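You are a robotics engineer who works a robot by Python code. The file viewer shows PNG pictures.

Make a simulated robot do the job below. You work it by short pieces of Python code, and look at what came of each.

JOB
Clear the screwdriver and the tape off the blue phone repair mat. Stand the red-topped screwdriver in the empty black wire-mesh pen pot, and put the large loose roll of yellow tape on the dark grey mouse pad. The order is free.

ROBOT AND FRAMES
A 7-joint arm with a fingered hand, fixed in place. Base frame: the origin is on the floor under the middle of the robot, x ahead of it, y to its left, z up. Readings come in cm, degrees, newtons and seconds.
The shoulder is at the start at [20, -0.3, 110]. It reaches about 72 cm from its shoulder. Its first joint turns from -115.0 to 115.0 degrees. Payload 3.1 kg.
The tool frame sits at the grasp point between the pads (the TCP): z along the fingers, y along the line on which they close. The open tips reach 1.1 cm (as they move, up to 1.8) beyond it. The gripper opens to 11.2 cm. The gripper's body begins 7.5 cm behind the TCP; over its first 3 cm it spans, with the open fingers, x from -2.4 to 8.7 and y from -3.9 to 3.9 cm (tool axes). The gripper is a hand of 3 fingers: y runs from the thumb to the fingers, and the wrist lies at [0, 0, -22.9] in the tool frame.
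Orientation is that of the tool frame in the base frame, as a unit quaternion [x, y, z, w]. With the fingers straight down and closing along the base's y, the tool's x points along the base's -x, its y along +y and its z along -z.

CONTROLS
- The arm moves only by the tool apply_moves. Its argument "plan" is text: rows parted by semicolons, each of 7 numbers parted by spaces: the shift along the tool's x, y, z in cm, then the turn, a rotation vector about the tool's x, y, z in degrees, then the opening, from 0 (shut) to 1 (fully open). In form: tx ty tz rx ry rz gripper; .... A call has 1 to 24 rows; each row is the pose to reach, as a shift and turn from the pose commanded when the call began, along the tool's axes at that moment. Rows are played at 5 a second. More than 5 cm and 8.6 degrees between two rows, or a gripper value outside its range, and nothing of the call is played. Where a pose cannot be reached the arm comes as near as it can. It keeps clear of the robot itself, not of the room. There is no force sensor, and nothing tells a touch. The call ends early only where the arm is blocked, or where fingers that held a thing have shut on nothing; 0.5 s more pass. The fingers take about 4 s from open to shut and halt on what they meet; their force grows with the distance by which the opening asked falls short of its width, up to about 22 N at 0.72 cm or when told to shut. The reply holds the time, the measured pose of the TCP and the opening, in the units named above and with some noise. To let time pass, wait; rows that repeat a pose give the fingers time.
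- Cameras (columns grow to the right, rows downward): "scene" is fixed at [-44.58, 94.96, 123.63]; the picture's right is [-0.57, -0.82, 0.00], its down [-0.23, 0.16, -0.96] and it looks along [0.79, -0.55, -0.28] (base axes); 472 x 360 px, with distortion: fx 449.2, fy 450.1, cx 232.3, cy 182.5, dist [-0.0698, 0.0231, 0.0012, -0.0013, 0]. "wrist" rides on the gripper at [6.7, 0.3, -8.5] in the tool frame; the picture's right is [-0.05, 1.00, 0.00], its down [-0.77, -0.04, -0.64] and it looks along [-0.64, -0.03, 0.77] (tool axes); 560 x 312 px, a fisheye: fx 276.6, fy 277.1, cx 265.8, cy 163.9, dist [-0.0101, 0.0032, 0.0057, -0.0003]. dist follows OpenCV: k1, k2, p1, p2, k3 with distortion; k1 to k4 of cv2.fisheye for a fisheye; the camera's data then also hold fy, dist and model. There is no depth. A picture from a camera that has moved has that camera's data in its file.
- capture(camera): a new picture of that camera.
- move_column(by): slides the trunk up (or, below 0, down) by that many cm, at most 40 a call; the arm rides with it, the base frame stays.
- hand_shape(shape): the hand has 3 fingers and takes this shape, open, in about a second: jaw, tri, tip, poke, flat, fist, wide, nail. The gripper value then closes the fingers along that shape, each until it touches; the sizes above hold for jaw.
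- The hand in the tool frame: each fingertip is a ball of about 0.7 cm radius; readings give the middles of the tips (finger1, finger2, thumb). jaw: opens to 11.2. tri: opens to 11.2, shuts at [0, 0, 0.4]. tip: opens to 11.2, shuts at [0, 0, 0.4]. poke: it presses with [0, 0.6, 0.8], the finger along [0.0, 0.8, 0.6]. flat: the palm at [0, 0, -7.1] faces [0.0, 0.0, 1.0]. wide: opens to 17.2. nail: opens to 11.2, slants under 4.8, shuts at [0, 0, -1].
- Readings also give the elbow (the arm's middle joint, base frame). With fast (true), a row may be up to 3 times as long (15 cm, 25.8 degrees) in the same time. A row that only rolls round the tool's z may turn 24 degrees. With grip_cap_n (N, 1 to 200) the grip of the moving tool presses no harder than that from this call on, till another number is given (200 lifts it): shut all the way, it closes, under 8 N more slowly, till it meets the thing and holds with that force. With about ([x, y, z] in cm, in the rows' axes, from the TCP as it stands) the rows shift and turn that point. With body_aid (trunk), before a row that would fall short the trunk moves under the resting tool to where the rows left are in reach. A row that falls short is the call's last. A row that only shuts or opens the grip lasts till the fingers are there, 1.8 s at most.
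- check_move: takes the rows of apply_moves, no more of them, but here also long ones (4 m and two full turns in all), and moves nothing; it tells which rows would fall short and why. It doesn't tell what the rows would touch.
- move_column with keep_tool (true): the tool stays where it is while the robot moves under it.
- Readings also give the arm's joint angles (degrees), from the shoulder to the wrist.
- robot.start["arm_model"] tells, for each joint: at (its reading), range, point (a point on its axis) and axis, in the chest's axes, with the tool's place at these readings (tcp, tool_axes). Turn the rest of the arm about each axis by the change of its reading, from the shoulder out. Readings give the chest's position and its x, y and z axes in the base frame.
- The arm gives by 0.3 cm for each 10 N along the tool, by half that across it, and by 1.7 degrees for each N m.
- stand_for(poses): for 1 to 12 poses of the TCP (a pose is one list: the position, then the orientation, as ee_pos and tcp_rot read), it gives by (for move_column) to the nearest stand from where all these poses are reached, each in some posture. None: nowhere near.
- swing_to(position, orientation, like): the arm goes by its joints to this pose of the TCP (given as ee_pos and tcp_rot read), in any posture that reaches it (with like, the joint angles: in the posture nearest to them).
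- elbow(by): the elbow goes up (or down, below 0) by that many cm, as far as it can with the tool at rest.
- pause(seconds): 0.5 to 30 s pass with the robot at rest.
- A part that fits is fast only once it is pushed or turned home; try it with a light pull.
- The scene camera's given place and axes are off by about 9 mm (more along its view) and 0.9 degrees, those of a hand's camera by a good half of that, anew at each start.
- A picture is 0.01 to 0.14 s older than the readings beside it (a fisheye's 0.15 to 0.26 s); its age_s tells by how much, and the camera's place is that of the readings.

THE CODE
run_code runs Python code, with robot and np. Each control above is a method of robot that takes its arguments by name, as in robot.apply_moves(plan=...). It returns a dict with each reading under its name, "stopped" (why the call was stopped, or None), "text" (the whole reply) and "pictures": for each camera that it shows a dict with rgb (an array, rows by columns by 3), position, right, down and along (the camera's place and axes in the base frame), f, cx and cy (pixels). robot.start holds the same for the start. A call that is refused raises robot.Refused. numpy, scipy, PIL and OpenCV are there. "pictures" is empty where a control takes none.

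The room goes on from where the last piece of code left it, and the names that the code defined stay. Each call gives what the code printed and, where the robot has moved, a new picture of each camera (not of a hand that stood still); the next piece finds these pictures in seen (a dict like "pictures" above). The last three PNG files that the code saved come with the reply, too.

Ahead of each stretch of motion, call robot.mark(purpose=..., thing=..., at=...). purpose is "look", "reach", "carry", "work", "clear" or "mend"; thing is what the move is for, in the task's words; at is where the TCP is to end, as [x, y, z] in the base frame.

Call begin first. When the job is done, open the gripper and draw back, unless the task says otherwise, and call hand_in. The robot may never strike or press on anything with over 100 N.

Request:
begin()

```text
The code runs in /workdir/runs/start0.
clock: 0.0
ee_pos: [39.8, 13.8, 107.02]
tcp_rot: [-0.001, 1.0, -0.001, 0.0]
gripper_width: 11.19
shape: jaw
fingertips: [[0.95, 6.3, 0.48], [-0.92, 6.22, 0.41], [-0.02, -6.21, 0.43]]
joint angles: [1.5, -36.7, -3.2, 116.0, 0.0, 67.2, -54.8]
elbow: [21.62, 0.71, 135.66]
trunk travel left (down, up): [-69.7, 29.3]
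chest position: [0.15, 0.24, 111.9]
chest axes: [[1.0, 0.0004, -0.0011], [-0.0004, 1.0, -0.0015], [0.0011, 0.0015, 1.0]]
at 0 s; pictures: scene, wrist
```

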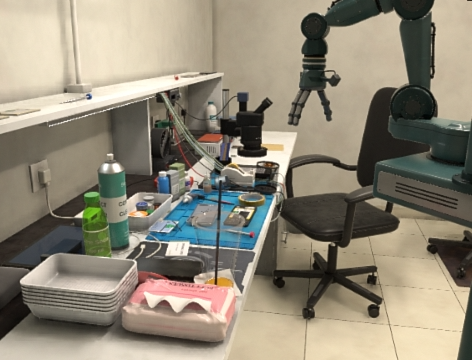

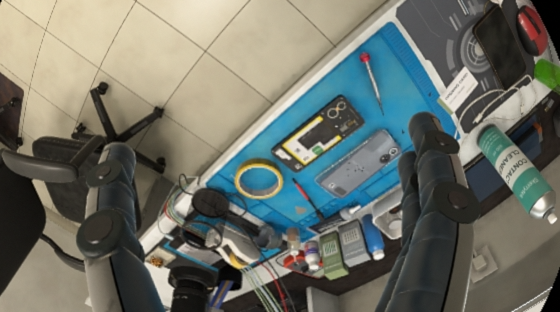

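```python
import cv2, json
from PIL import Image
s=robot.start
print({k:v for k,v in s.items() if k!='pictures'})
for n,p in s['pictures'].items():
    print(n,{k:v for k,v in p.items() if k!='rgb'})
    im=Image.fromarray(p['rgb']); im.resize((im.width*3,im.height*3),Image.LANCZOS).save(n+'0.png')
```

```text
{'stopped': None, 'text': 'clock: 0.0\nee_pos: [39.8, 13.8, 107.02]\ntcp_rot: [-0.001, 1.0, -0.001, 0.0]\ngripper_width: 11.19\nshape: jaw\nfingertips: [[0.95, 6.3, 0.48], [-0.92, 6.22, 0.41], [-0.02, -6.21, 0.43]]\njoint angles: [1.5, -36.7, -3.2, 116.0, 0.0, 67.2, -54.8]\nelbow: [21.62, 0.71, 135.66]\ntrunk travel left (down, up): [-69.7, 29.3]\nchest position: [0.15, 0.24, 111.9]\nchest axes: [[1.0, 0.0004, -0.0011], [-0.0004, 1.0, -0.0015], [0.0011, 0.0015, 1.0]]', 'clock': 0.0, 'ee_pos': [39.8, 13.8, 107.02], 'tcp_rot': [-0.001, 1.0, -0.001, 0.0], 'gripper_width': 11.19, 'shape': 'jaw', 'fingertips': [[0.95, 6.3, 0.48], [-0.92, 6.22, 0.41], [-0.02, -6.21, 0.43]], 'joint angles': [1.5, -36.7, -3.2, 116.0, 0.0, 67.2, -54.8], 'elbow': [21.62, 0.71, 135.66], 'trunk travel left (down, up)': [-69.7, 29.3], 'chest position': [0.15, 0.24, 111.9], 'chest axes': [[1.0, 0.0004, -0.0011], [-0.0004, 1.0, -0.0015], [0.0011, 0.0015, 1.0]], 'arm_model': {'at': [1.46, -36.73, -3.23, 116.03, 0.03, 67.19, -54.78], 'range': [[-112.0, 112.0], [-135.0, 135.0], [-18.0, 155.0], [2.0, 147.0], [-164.0, 164.0], [-115.0, 115.0], [-172.0, 172.0]], 'point': [[5.88, -0.15, -9.98], [19.87, -0.52, -1.97], [19.87, -0.52, 0.03], [21.48, 0.61, 23.74], [28.01, 5.22, 24.02], [39.64, 13.46, 18.06], [39.65, 13.47, 11.06]], 'axis': [[0.0011, 0.0015, -1.0], [0.0011, 0.0015, -1.0], [-0.5775, 0.8164, 0.0005], [-0.5775, 0.8164, 0.0005], [0.7531, 0.533, -0.3858], [-0.5774, 0.8165, 0.001], [0.0011, 0.002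, -1.0]], 'slides': [False, False, False, False, False, False, False], 'tcp': [39.67, 13.5, -4.82], 'tool_axes': [[-1.0, -0.0007, -0.0011], [-0.0007, 1.0, 0.002], [0.0011, 0.002, -1.0]]}}
scene {'position': array([-44.58,  94.96, 123.63]), 'right': array([-0.5694, -0.822 ,  0.    ]), 'down': array([-0.23  ,  0.1593, -0.9601]), 'along': array([ 0.7892, -0.5467, -0.2798]), 'f': 449.2, 'cx': 232.3, 'cy': 182.5, 'fy': 450.1, 'dist': array([-0.0698,  0.0231,  0.0012, -0.0013,  0.    ]), 'model': 'radial', 'age_s': 0.039}
wrist {'position': array([ 33.22,  14.31, 115.44]), 'right': array([ 0.045 ,  0.999 , -0.0017]), 'down': array([ 0.7719, -0.0337,  0.6349]), 'along': array([ 0.6342, -0.0299, -0.7726]), 'f': 276.6, 'cx': 265.8, 'cy': 163.9, 'fy': 277.1, 'dist': array([-0.0101,  0.0032,  0.0057, -0.0003]), 'model': 'fisheye', 'age_s': 0.17}
at 0 s; pictures: scene0.png, wrist0.png
```

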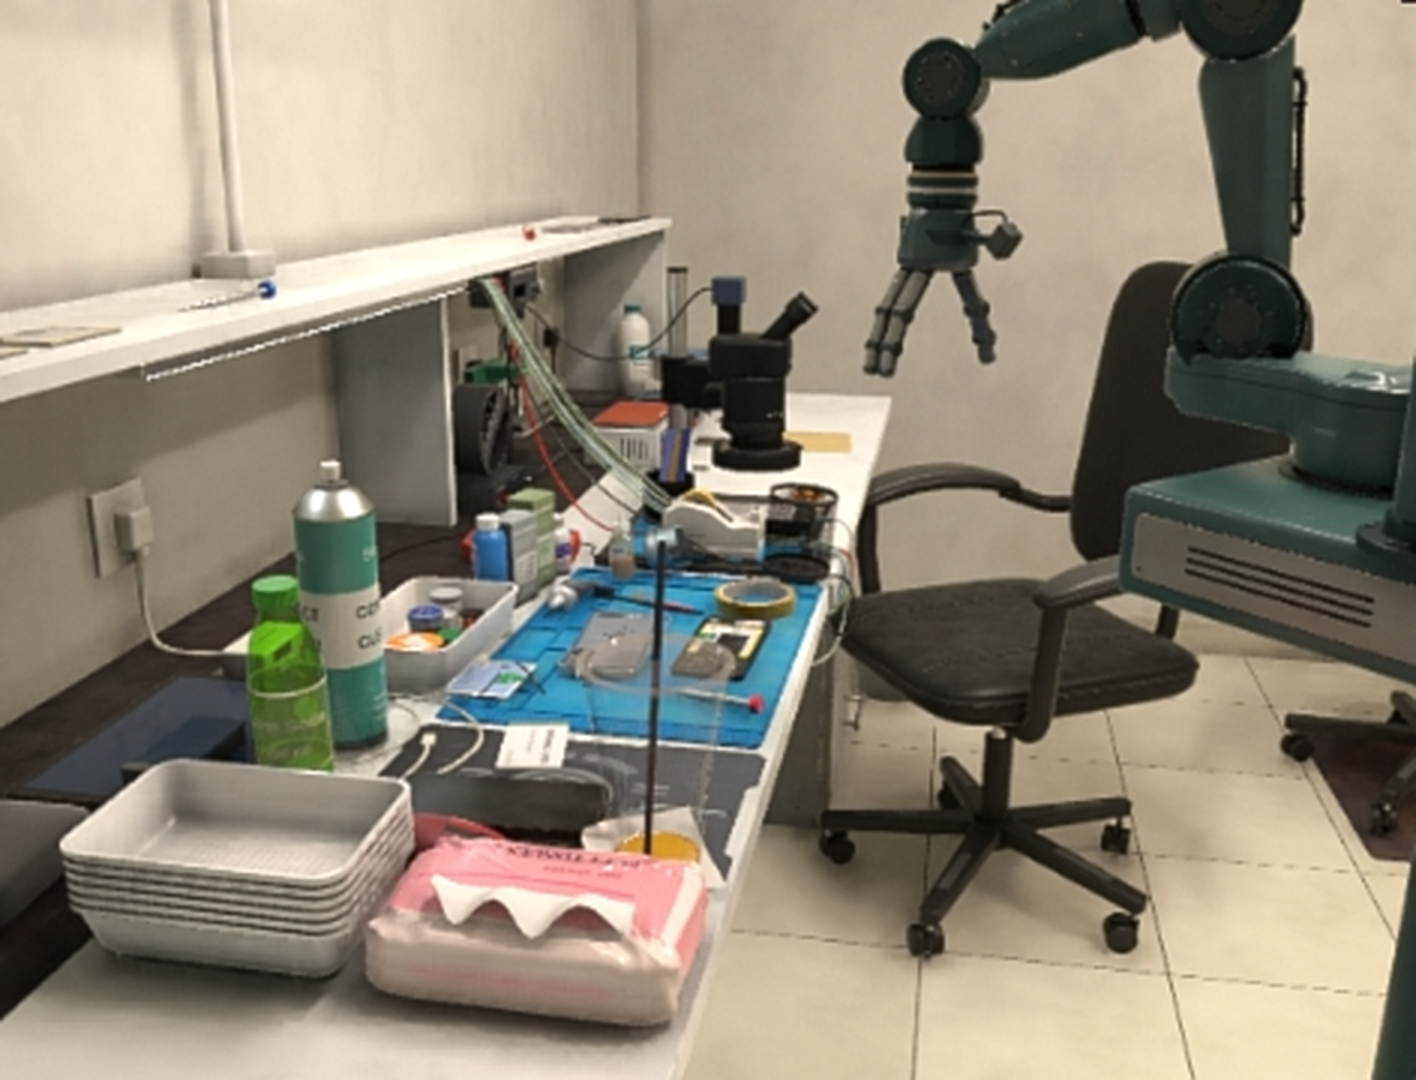

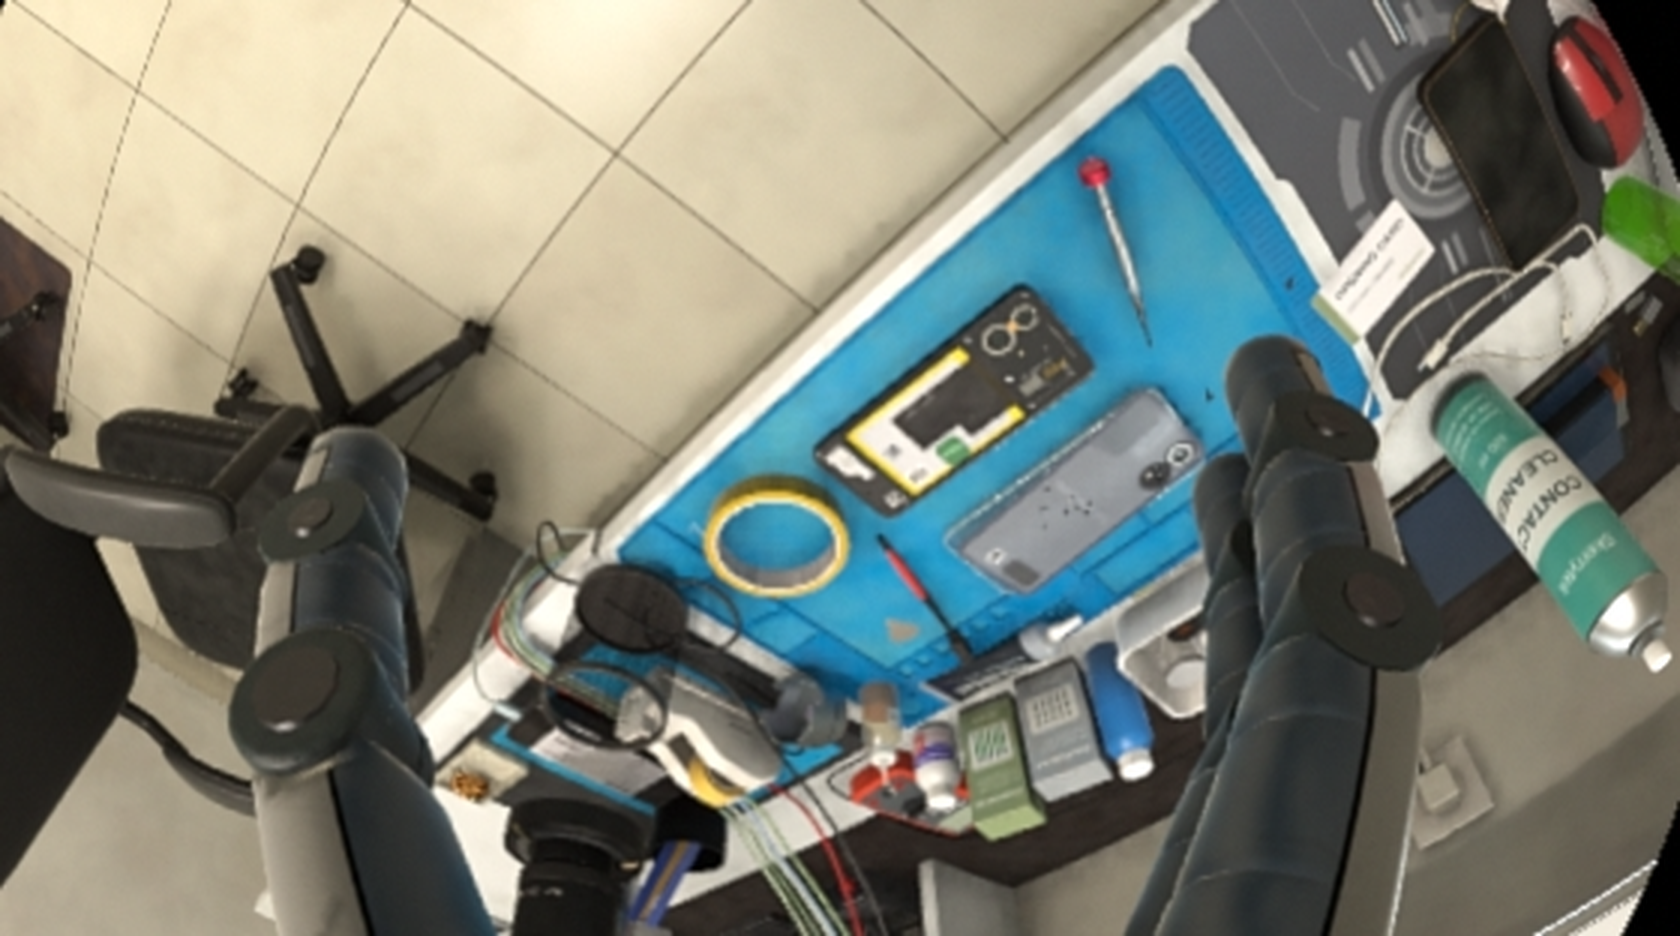

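```python
from scipy.spatial.transform import Rotation as R
def K(p): return np.array([[p['f'],0,p['cx']],[0,p['fy'],p['cy']],[0,0,1.]])
def Rc(p): return np.array([p['right'],p['down'],p['along']]).T
def ray(p,u,v):
    pt=np.array([[[u,v]]],float)
    if p['model']=='fisheye': n=cv2.fisheye.undistortPoints(pt,K(p),np.array(p['dist'],float))[0,0]
    else: n=cv2.undistortPoints(pt,K(p),np.array(p['dist'],float))[0,0]
    d=Rc(p)@np.array([n[0],n[1],1]); return np.array(p['position'],float),d/np.linalg.norm(d)
def proj(p,X):
    X=np.atleast_2d(np.array(X,float)); c=(X-p['position'])@Rc(p)
    if p['model']=='fisheye':
        r=np.hypot(c[:,0],c[:,1]); th=np.arctan2(r,c[:,2]); k=p['dist']
        td=th*(1+k[0]*th**2+k[1]*th**4+k[2]*th**6+k[3]*th**8); s=td/np.maximum(r,1e-9)
        return np.c_[p['f']*c[:,0]*s+p['cx'],p['fy']*c[:,1]*s+p['cy']]
    return cv2.projectPoints(c.reshape(-1,1,3),np.zeros(3),np.zeros(3),K(p),np.array(p['dist'],float))[0].reshape(-1,2)
def onz(p,u,v,z):
    o,d=ray(p,u,v); return o+d*(z-o[2])/d[2]
def tri(*obs):
    A=np.zeros((3,3));b=np.zeros(3);rs=[ray(*o) for o in obs]
    for o,d in rs:
        M=np.eye(3)-np.outer(d,d);A+=M;b+=M@o
    X=np.linalg.solve(A,b)
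    return X.round(2),[round(float(np.linalg.norm(np.cross(X-o,d))),2) for o,d in rs]
def crop(p,x0,y0,x1,y1,sc,name,grid=True,marks=None):
    im=p['rgb'][y0:y1,x0:x1]
    im=cv2.resize(im,None,fx=sc,fy=sc,interpolation=cv2.INTER_CUBIC).copy()
    if grid:
        for x in range((x0//10+1)*10,x1,10):
            X=int((x-x0+.5)*sc); cv2.line(im,(X,0),(X,8),(255,0,255),1); cv2.putText(im,str(x),(X-12,20),0,0.4,(255,0,255),1)
        for y in range((y0//10+1)*10,y1,10):
            Y=int((y-y0+.5)*sc); cv2.line(im,(0,Y),(8,Y),(255,0,255),1); cv2.putText(im,str(y),(10,Y+4),0,0.4,(255,0,255),1)
    if marks is not None:
        for u,v in marks: cv2.circle(im,(int((u-x0+.5)*sc),int((v-y0+.5)*sc)),2,(0,255,0),-1)
    Image.fromarray(im).save(name)
S0=s['pictures']['scene'];W0=s['pictures']['wrist']
f=lambda a:(a+.5)/3-.5
print('red cap',tri((S0,f(755),f(703)),(W0,f(1094),f(171))))
print('tape',tri((S0,f(755),f(590)),(W0,f(777),f(544))))
print('mat corner',tri((S0,f(762),f(748)),(W0,f(1172),f(62))))
print('mat corner2',tri((S0,f(822),f(585)),(W0,f(615),f(550))))
print('can top',tri((S0,f(330),f(465)),(W0,f(1658),f(657))))
print('pot',tri((S0,f(803),f(492)),(W0,f(605),f(705))))
crop(S0,200,140,300,220,10,'a.png');crop(W0,150,150,300,290,8,'b.png');crop(S0,120,200,280,310,8,'c.png')
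```

```text
red cap (array([44.5 , 27.72, 77.12]), [0.62, 0.62])
tape (array([66.5 , 11.11, 78.81]), [0.63, 0.63])
mat corner (array([38.65, 31.59, 76.03]), [0.8, 0.8])
mat corner2 (array([68.28,  0.36, 76.94]), [0.77, 0.77])
can top (array([ 58.95,  59.29, 100.12]), [0.23, 0.23])
pot (array([70.83,  1.09, 87.45]), [0.6, 0.6])
at 0 s; pictures: a.png, b.png, c.png
```

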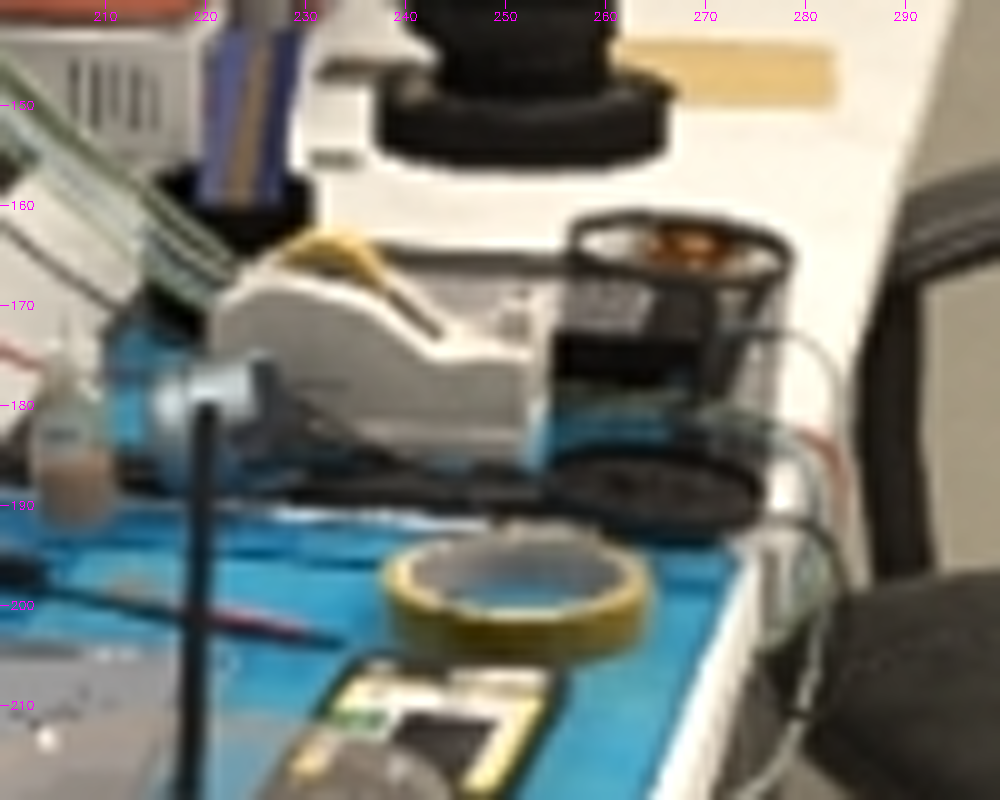

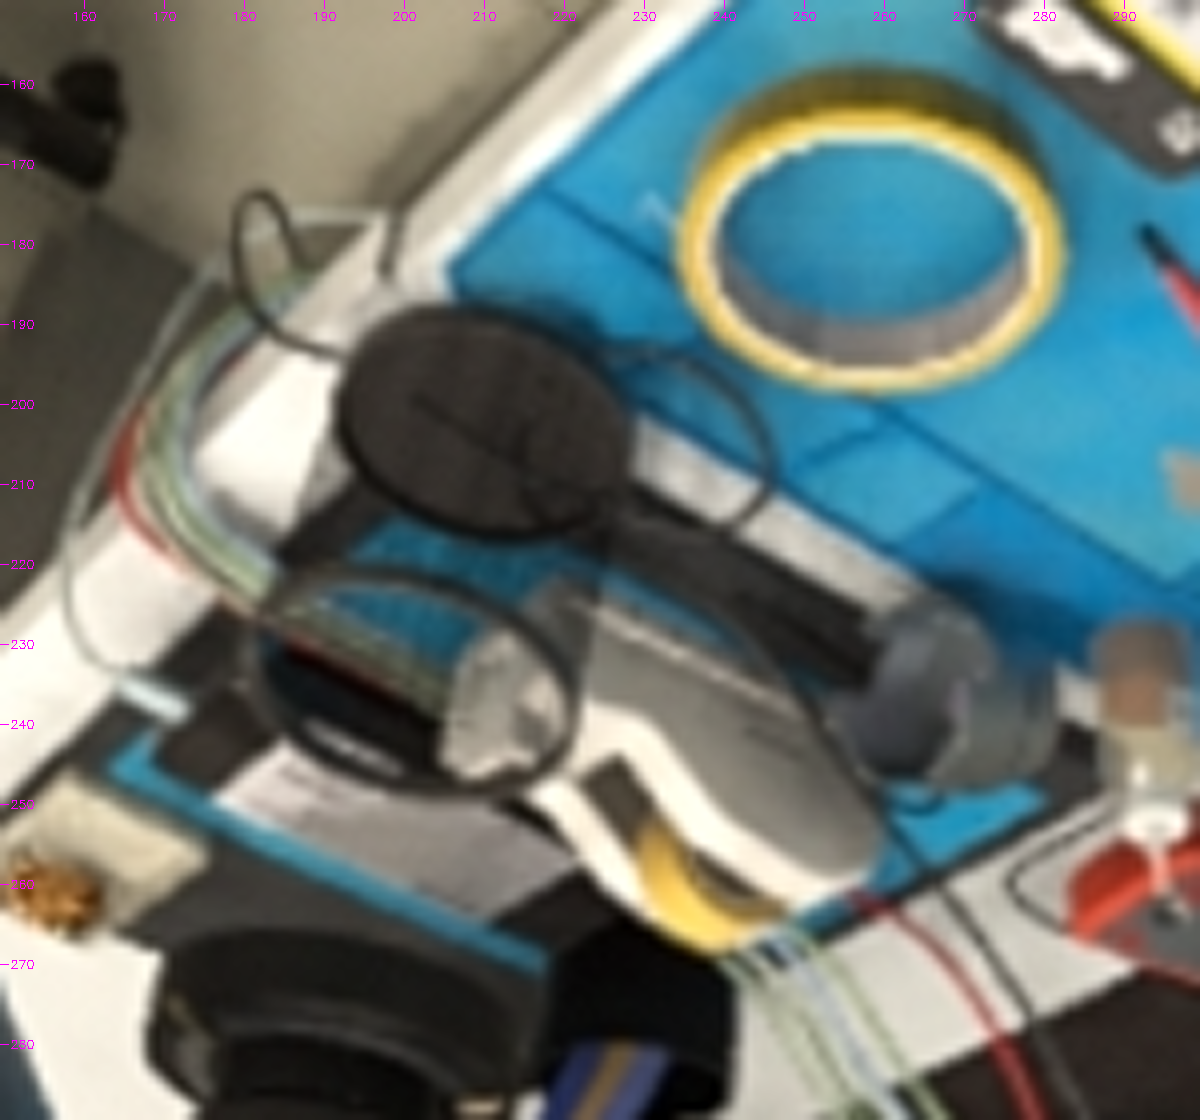

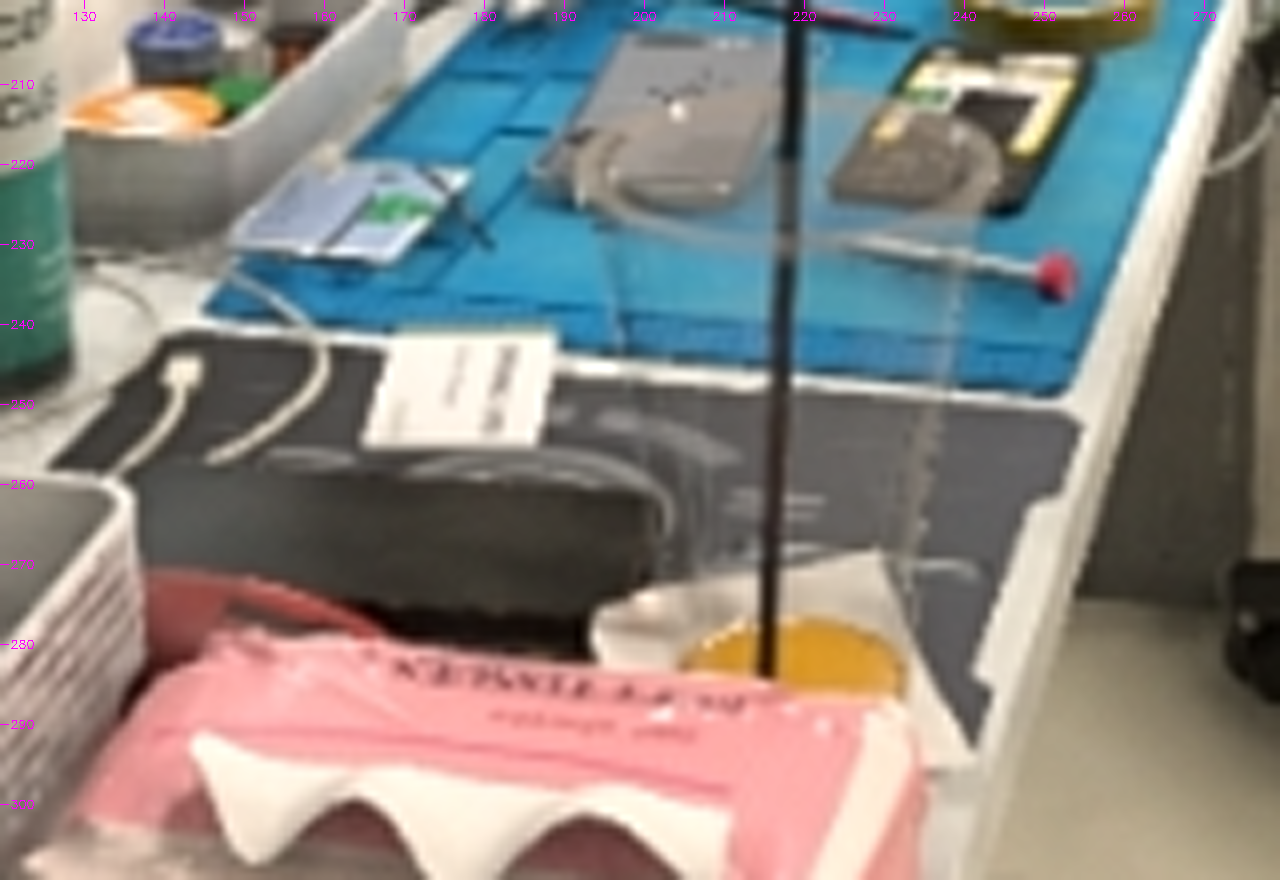

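```python
def ortho(p,z,x0,x1,y0,y1,sc,name,marks=None):
    # picture: right = -y ... up = +x
    xs=np.arange(x1,x0,-1/sc); ys=np.arange(y1,y0,-1/sc)
    X,Y=np.meshgrid(xs,ys,indexing='ij')
    uv=proj(p,np.c_[X.ravel(),Y.ravel(),np.full(X.size,z)]).reshape(*X.shape,2).astype(np.float32)
    im=cv2.remap(p['rgb'],uv[...,0],uv[...,1],cv2.INTER_CUBIC).copy()
    st=5 if (x1-x0)>25 else 2
    for x in range(int(np.ceil(x0/st)*st),int(x1),st):
        r=int((x1-x)*sc); cv2.putText(im,str(x),(2,r+4),0,0.45,(255,0,255),1)
        for y in range(int(np.ceil(y0/st)*st),int(y1),st):
            c=int((y1-y)*sc); cv2.drawMarker(im,(c,r),(255,0,255),cv2.MARKER_CROSS,5,1)
    for y in range(int(np.ceil(y0/st)*st),int(y1),st):
        c=int((y1-y)*sc); cv2.putText(im,str(y),(c-8,12),0,0.45,(255,0,255),1)
    if marks is not None:
        for m in marks: cv2.circle(im,(int((y1-m[1])*sc),int((x1-m[0])*sc)),3,(0,255,0),-1)
    Image.fromarray(im).save(name)
ortho(W0,76,15,90,-15,70,13,'a.png')
ortho(S0,76,5,90,-15,75,12,'b.png')
crop(W0,340,40,410,130,10,'c.png')
print(onz(S0,218,283,77), onz(S0,218,283,78))
```

```text
[26.66061116 49.26194915 77.        ] [25.13282624 50.24196311 78.        ]
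at 0 s; pictures: a.png, b.png, c.png
```

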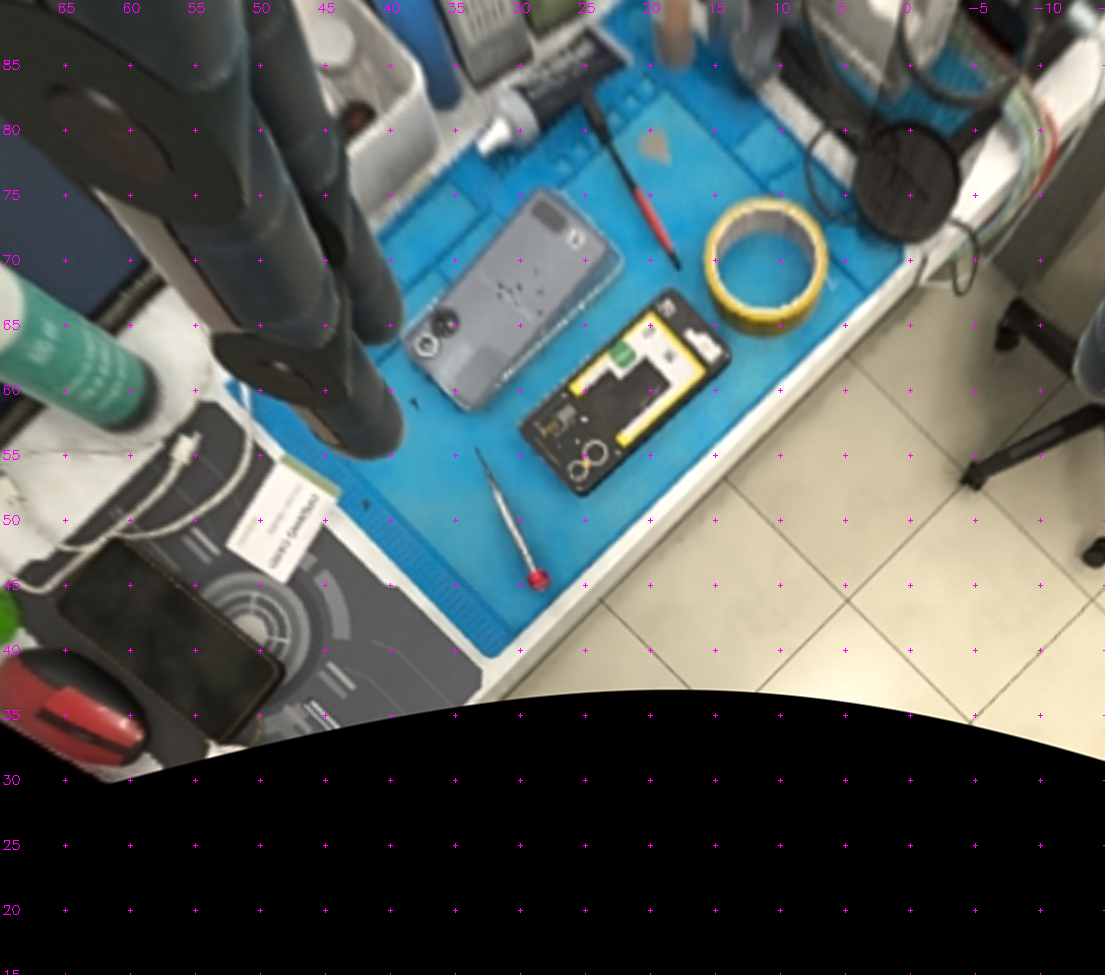

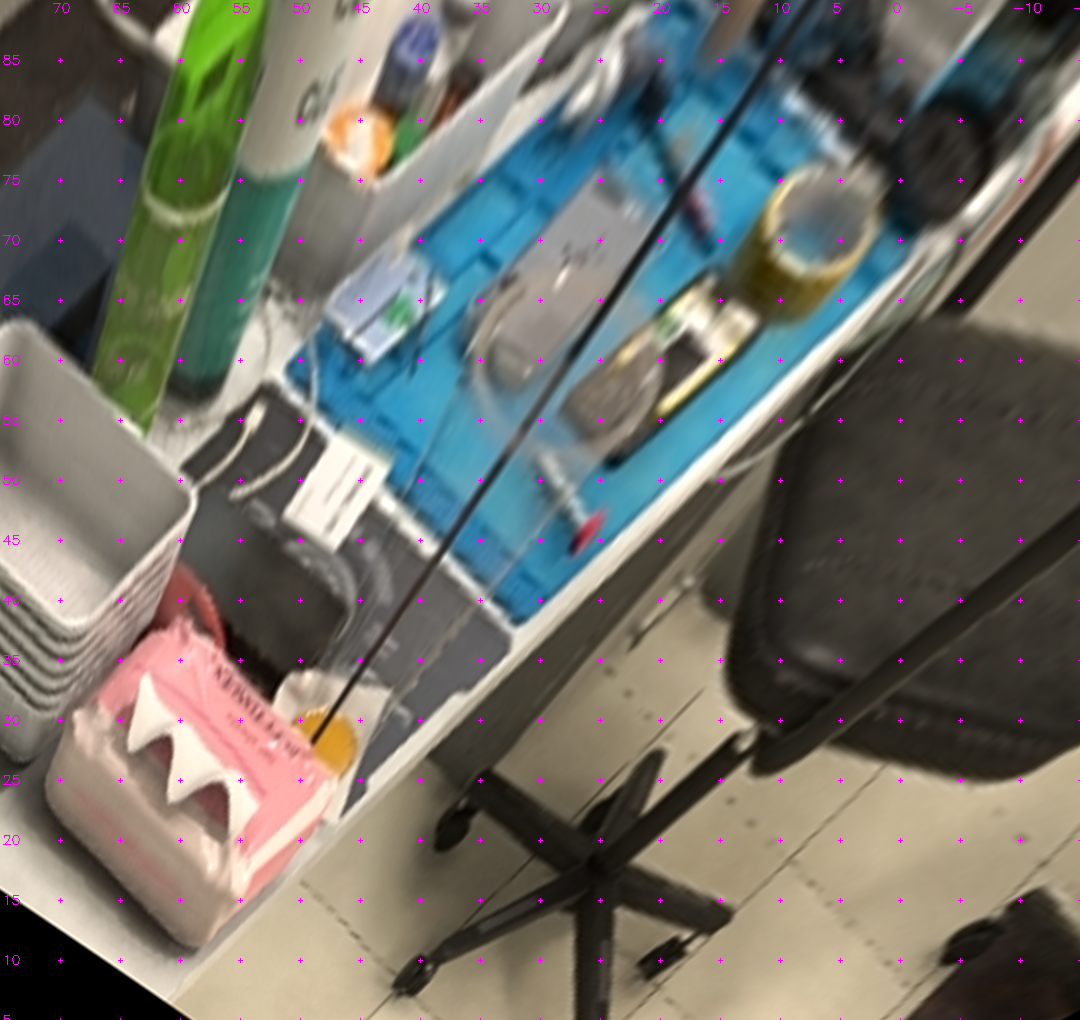

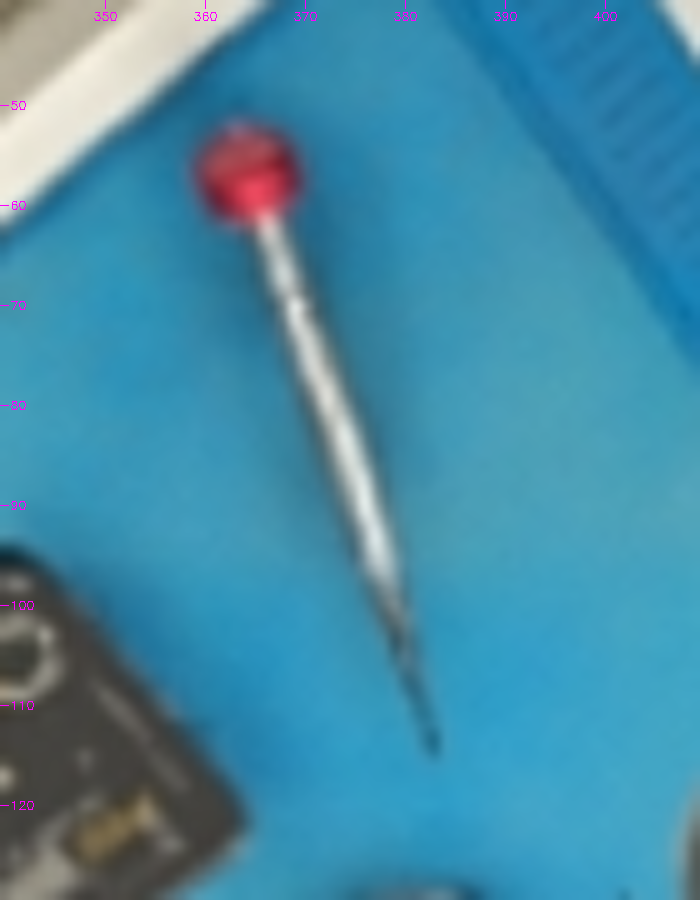

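```python
from scipy.spatial.transform import Slerp
R0=R.from_quat([0,1,0,0])
def ori(yaw,tilt=0):
    # yaw about base z; tilt>0: fingers lean away from the camera side
    return R.from_euler('z',yaw,degrees=True)*R0*R.from_euler('y',-tilt,degrees=True)
print(ori(-40,20).as_matrix().round(2))
cmd={'p':np.array(s['ee_pos']),'r':R.from_quat(s['tcp_rot']),'g':1.0}
def rows(poses):
    out=[]
    for p,r,g in poses:
        t=cmd['r'].inv().apply(np.array(p)-cmd['p']); rv=(cmd['r'].inv()*r).as_rotvec(degrees=True)
        out.append(' '.join('%.3f'%v for v in [*t,*rv,g]))
    return '; '.join(out)
def line(p,r=None,g=None,step=3.5,astep=6.5,n=None,ease=True,frm=None):
    p0,r0,g0=frm if frm else (cmd['p'],cmd['r'],cmd['g'])
    p=np.array(p,float); r=r0 if r is None else r; g=g0 if g is None else g
    if n is None: n=int(np.ceil(max(np.linalg.norm(p-p0)/step,np.degrees((r0.inv()*r).magnitude())/astep,1)))
    sl=Slerp([0,1],R.concatenate([r0,r])); out=[]
    for i in range(1,n+1):
        t=i/n
        if ease: t=0.5*t+0.5*(3*t*t-2*t**3)
        t=min(t,1); out.append((p0+(p-p0)*t,sl(t),g0+(g-g0)*t))
    return out
def show(o):
    print({k:o.get(k) for k in ['stopped','clock','ee_pos','tcp_rot','gripper_width','fingertips','joint angles','elbow','chest position']})
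def go(poses,**kw):
    o=robot.apply_moves(plan=rows(poses),**kw)
    cmd['p'],cmd['r'],cmd['g']=np.array(poses[-1][0]),poses[-1][1],poses[-1][2]
    show(o); print('err',(np.array(o['ee_pos'])-cmd['p']).round(2),(R.from_quat(o['tcp_rot'])*cmd['r'].inv()).as_rotvec(degrees=True).round(2))
    if o['stopped']: print(o['text'])
    return o
for tilt in (0,15,20):
    print(tilt,robot.stand_for(poses=[[68,11,77.3,*ori(-40,tilt).as_quat()]])['text'])
print(robot.check_move(plan=rows(line([66,12.5,101],ori(-40,20))))['text'])
print('ring',tri((S0,252,149),(W0,193,277)))
for z in (75.5,76,76.5,77): print(z,onz(W0,210,202,z),onz(W0,201.5,234.5,z+9.5),onz(W0,258.5,181,z+2))
for z in (88,90,92): print(onz(S0,218,221,z))
for z in (96,98,100): print(onz(S0,220,180,z))
```

```text
[[-0.72  0.64  0.26]
 [ 0.6   0.77 -0.22]
 [-0.34  0.   -0.94]]
0 by: None
15 by: -10.0
20 by: -10.0
every row is in reach
fingertips at the last pose, as now bent (base frame): [[69.4, 17.6, 100.2], [70.8, 16.4, 100.9], [62.1, 7.5, 100.7]]
ring (array([84.77, -3.44, 89.2 ]), [0.06, 0.06])
75.5 [76.09318415  0.25501075 75.5       ] [75.00495337  0.13325083 85.        ] [68.4388269  11.28907441 77.5       ]
76 [75.55646427  0.43096204 76.        ] [74.31860394  0.36611465 85.5       ] [67.97468844 11.32888629 78.        ]
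76.5 [75.01974439  0.60691333 76.5       ] [73.63225451  0.59897846 86.        ] [67.51054997 11.36869817 78.5       ]
77 [74.48302451  0.78286462 77.        ] [72.94590508  0.83184228 86.5       ] [67.0464115  11.40851005 79.        ]
[32.95793259 45.05911563 88.        ]
[28.60553671 47.86017566 90.        ]
[24.25314083 50.66123568 92.        ]
[36.5653368  42.10143484 96.        ]
[30.6916244  45.92760676 98.        ]
[ 24.817912    49.75377869 100.        ]
at 0 s; pictures: scene, wrist
```

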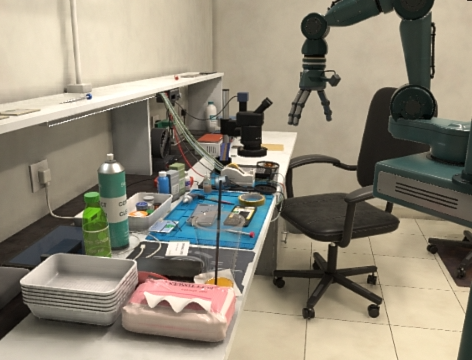

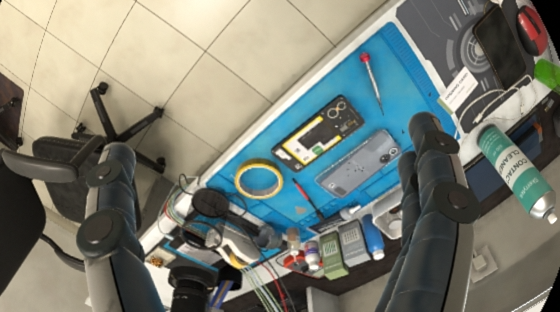

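```python
robot.mark(purpose='reach',thing='large loose roll of yellow tape',at=[68,11.3,77.5])
o=go(line([64.5,14.0,101],ori(-40,18)))
```

```text
{'stopped': None, 'clock': 2.6, 'ee_pos': [64.65, 13.7, 101.13], 'tcp_rot': [0.338, 0.928, -0.054, 0.146], 'gripper_width': 11.19, 'fingertips': [[0.95, 6.3, 0.48], [-0.92, 6.22, 0.41], [-0.02, -6.21, 0.43]], 'joint angles': [-10.1, -11.6, 46.5, 58.8, -17.1, 66.7, -22.6], 'elbow': [38.04, 9.68, 126.0], 'chest position': [0.28, 0.31, 112.02]}
err [ 0.15 -0.3   0.13] [-0.01  0.12 -0.04]
at 3 s; pictures: scene, wrist
```

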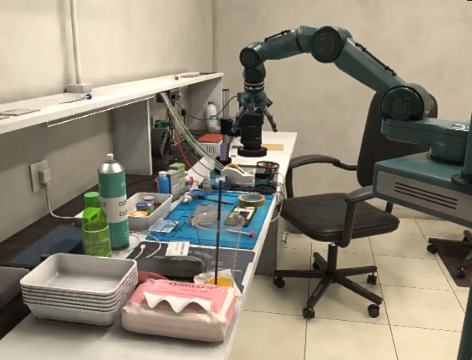

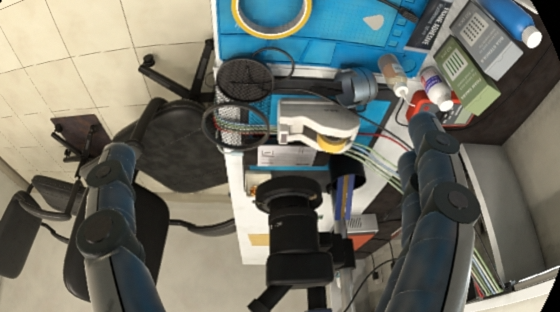

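```python
W1=seen['wrist'];S1=seen['scene']
o=robot.move_column(by=-13); show(o)
cmd['p']=cmd['p']+[0,0,-13]
W2=robot.capture(camera='wrist')['pictures']['wrist']
crop(W1,190,0,330,160,7,'a.png')
crop(W2,140,0,360,260,5,'b.png')
```

```text
{'stopped': None, 'clock': 4.7, 'ee_pos': [64.68, 13.6, 88.22], 'tcp_rot': [0.338, 0.928, -0.054, 0.146], 'gripper_width': 11.19, 'fingertips': [[0.95, 6.3, 0.48], [-0.92, 6.22, 0.41], [-0.02, -6.21, 0.43]], 'joint angles': [-9.5, -12.3, 46.5, 58.6, -17.1, 66.9, -22.6], 'elbow': [37.82, 9.69, 112.72], 'chest position': [0.29, 0.21, 99.08]}
at 5 s; pictures: scene, wrist, a.png, b.png
```

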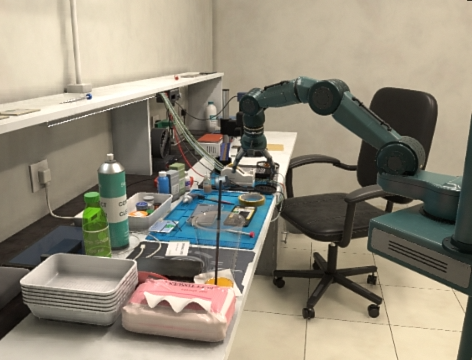

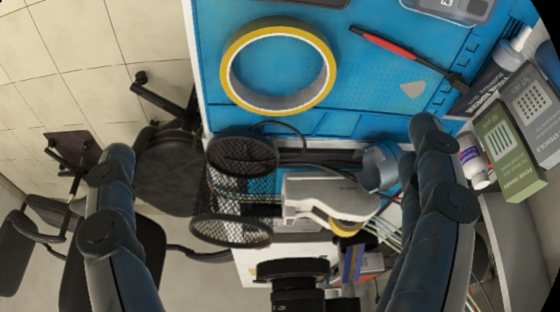

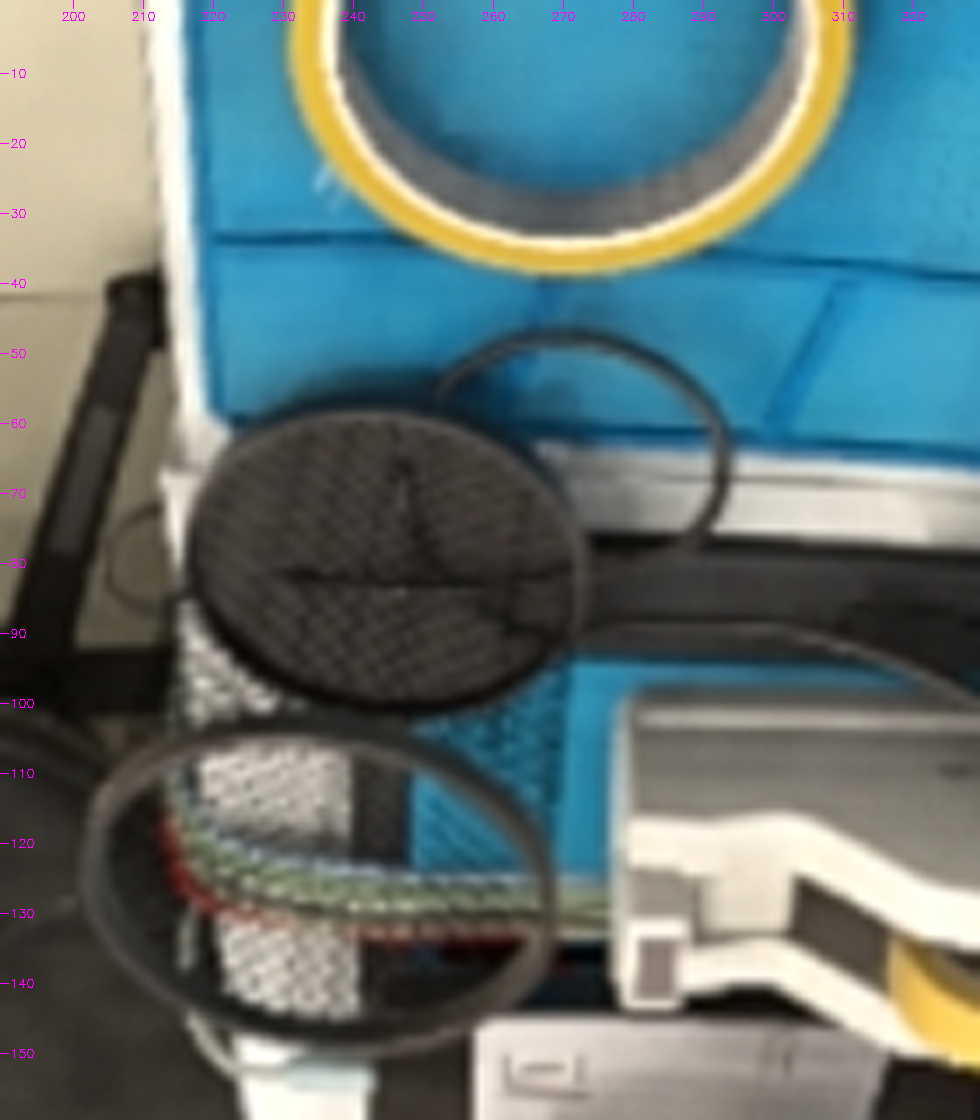

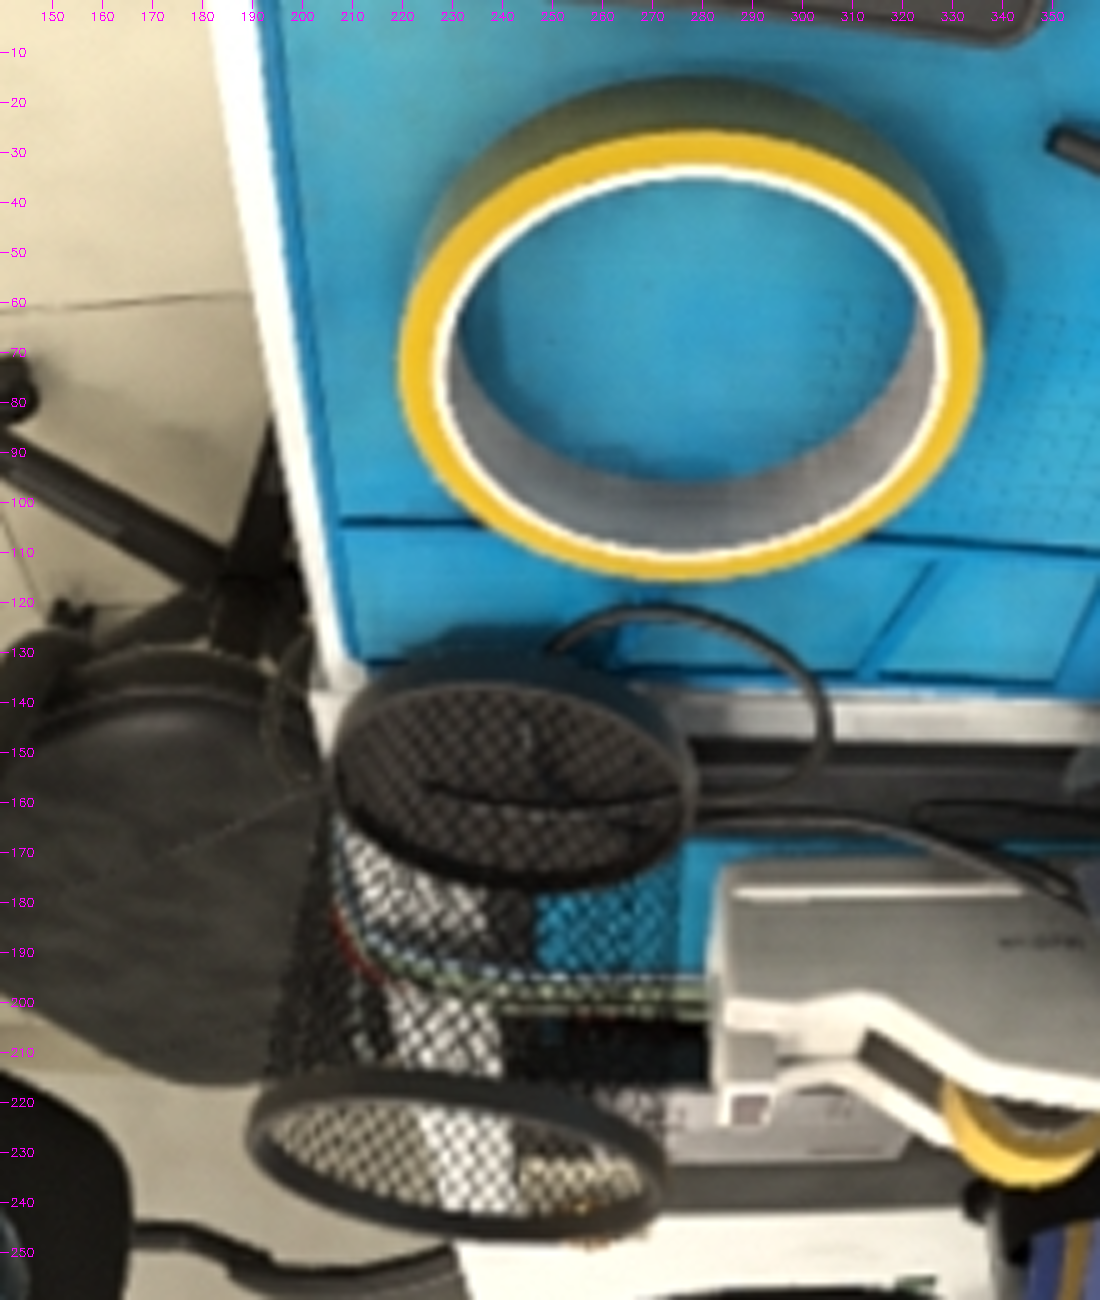

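```python
from scipy.optimize import least_squares
def cp(x0,y0,sc,pts): return [((x+.5)/sc-.5+x0,(y+.5)/sc-.5+y0) for x,y in pts]
def fitc(obs,x0):
    def res(x):
        return [np.hypot(*(onz(p,u,v,x[2])[:2]-x[:2]))-x[3] for p,pts in obs for u,v in pts]
    r=least_squares(res,x0); return r.x.round(2),np.round(np.std(r.fun),3)
tape_obs=[(W0,cp(150,150,8,[(677,255),(1066,250),(870,108),(870,393)])),
 (W1,cp(190,0,7,[(288,40),(853,30),(570,275),(415,234),(720,234)])),
 (W2,cp(140,0,5,[(397,365),(984,350),(700,129),(680,580),(480,520),(865,535)]))]
print('tape',fitc(tape_obs,[68,11,78,4.5]),fitc(tape_obs[1:],[68,11,78,4.5]),fitc(tape_obs[::2],[68,11,78,4.5]))
rim_obs=[(W0,cp(150,150,8,[(247,650),(574,705),(365,572),(455,792)])),
 (W1,cp(190,0,7,[(92,870),(548,905),(300,728),(340,1042)])),
 (W2,cp(140,0,5,[(255,1132),(660,1180),(440,1083),(470,1226)]))]
print('rim',fitc(rim_obs,[74,0,86,4]))
base_obs=[(W0,cp(150,150,8,[(333,412),(634,435),(465,304),(500,542)])),
 (W1,cp(190,0,7,[(187,548),(590,580),(375,406),(400,716)])),
 (W2,cp(140,0,5,[(334,770),(697,795),(500,682),(530,890)]))]
print('base',fitc(base_obs,[74,0,77,4]))
print('matline',tri((W0,*cp(150,150,8,[(540,190)])[0]),(W1,*cp(190,0,7,[(213,238)])[0]),(W2,*cp(140,0,5,[(340,522)])[0])))
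print('mat x',tri((W0,*cp(150,150,8,[(985,482)])[0]),(W1,*cp(190,0,7,[(842,285)])[0]),(W2,*cp(140,0,5,[(935,565)])[0])))
print('spudger',tri((W0,*cp(150,150,8,[(1145,228)])[0]),(W2,*cp(140,0,5,[(1050,138)])[0])))
print('pick',tri((W0,300,209.5),(W1,374,22),(W2,413,88.5)))
print('ring',tri((W0,193,277),(W1,288,193),(W2,293,268),(S0,252,149)))
print('eyepiece',tri((W1,255,306),(S0,267,100)))
ortho(W2,76,55,85,-8,28,28,'a.png')
```

```text
tape (array([68.79, 11.34, 77.38,  4.56]), np.float64(0.058)) (array([68.67, 11.47, 77.6 ,  4.51]), np.float64(0.029)) (array([68.99, 11.25, 77.15,  4.63]), np.float64(0.021))
rim (array([74.4 ,  0.23, 85.76,  4.12]), np.float64(0.183))
base (array([75.05,  0.72, 77.06,  4.18]), np.float64(0.236))
matline (array([67.95,  3.28, 75.38]), [0.14, 0.14, 0.03])
mat x (array([72.97, 13.2 , 80.47]), [0.62, 0.76, 0.84])
spudger (array([69.87, 17.88, 75.43]), [0.02, 0.02])
pick (array([79.48, 19.76, 75.41]), [0.09, 0.02, 0.1])
ring (array([89.23, -4.81, 87.3 ]), [0.28, 0.89, 1.17, 1.88])
eyepiece (array([106.62, -28.04, 103.59]), [0.24, 0.24])
at 5 s; pictures: a.png
```

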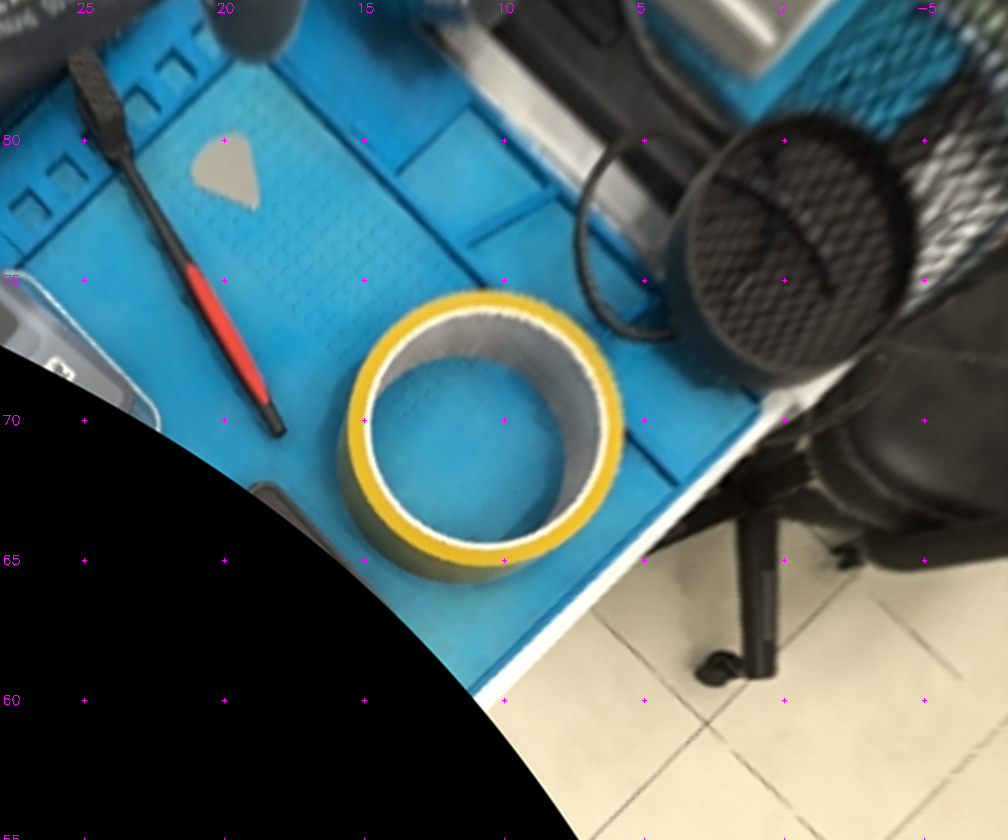

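```python
def tips(o):
    return np.array(o['ee_pos'])+R.from_quat(o['tcp_rot']).apply(o['fingertips'])
def sph(p,X,r=0.7):
    d=X-p['position'];d/=np.linalg.norm(d);a=np.cross(d,[0,0,1.]);a/=np.linalg.norm(a);b=np.cross(d,a)
    return proj(p,[X+r*(a*np.cos(t)+b*np.sin(t)) for t in np.linspace(0,6.28,24)])
o2=robot.capture(camera='wrist');Wq=o2['pictures']['wrist']
if 'fingertips' not in o2: o2=o
m=np.vstack([sph(Wq,X) for X in tips(o2)])
crop(Wq,70,90,490,220,3,'a.png',marks=m,grid=False)
Sq=seen['scene']
crop(Sq,210,110,290,190,10,'b.png',marks=proj(Sq,tips(o2)))
print(tips(o2))
# tape bottom height
for z in (75,75.3,75.6): print(z,np.hypot(*(onz(W2,*cp(140,0,5,[(700,75)])[0],z)[:2]-[68.7,11.45])))
print(robot.check_move(plan=rows(line([68.7,11.4,76.9])))['text'])
```

```text
[[68.15311922 18.90894744 87.46143561]
 [69.44806858 17.71762239 88.10334742]
 [60.80044855  8.74782206 87.82649041]]
75 4.080189447684594
75.3 4.228545889402116
75.6 4.377043731104153
every row is in reach
fingertips at the last pose, as now bent (base frame): [[72.2, 16.3, 76.2], [73.7, 15.1, 76.9], [64.9, 6.2, 76.6]]
at 5 s; pictures: scene, wrist, a.png, b.png
```

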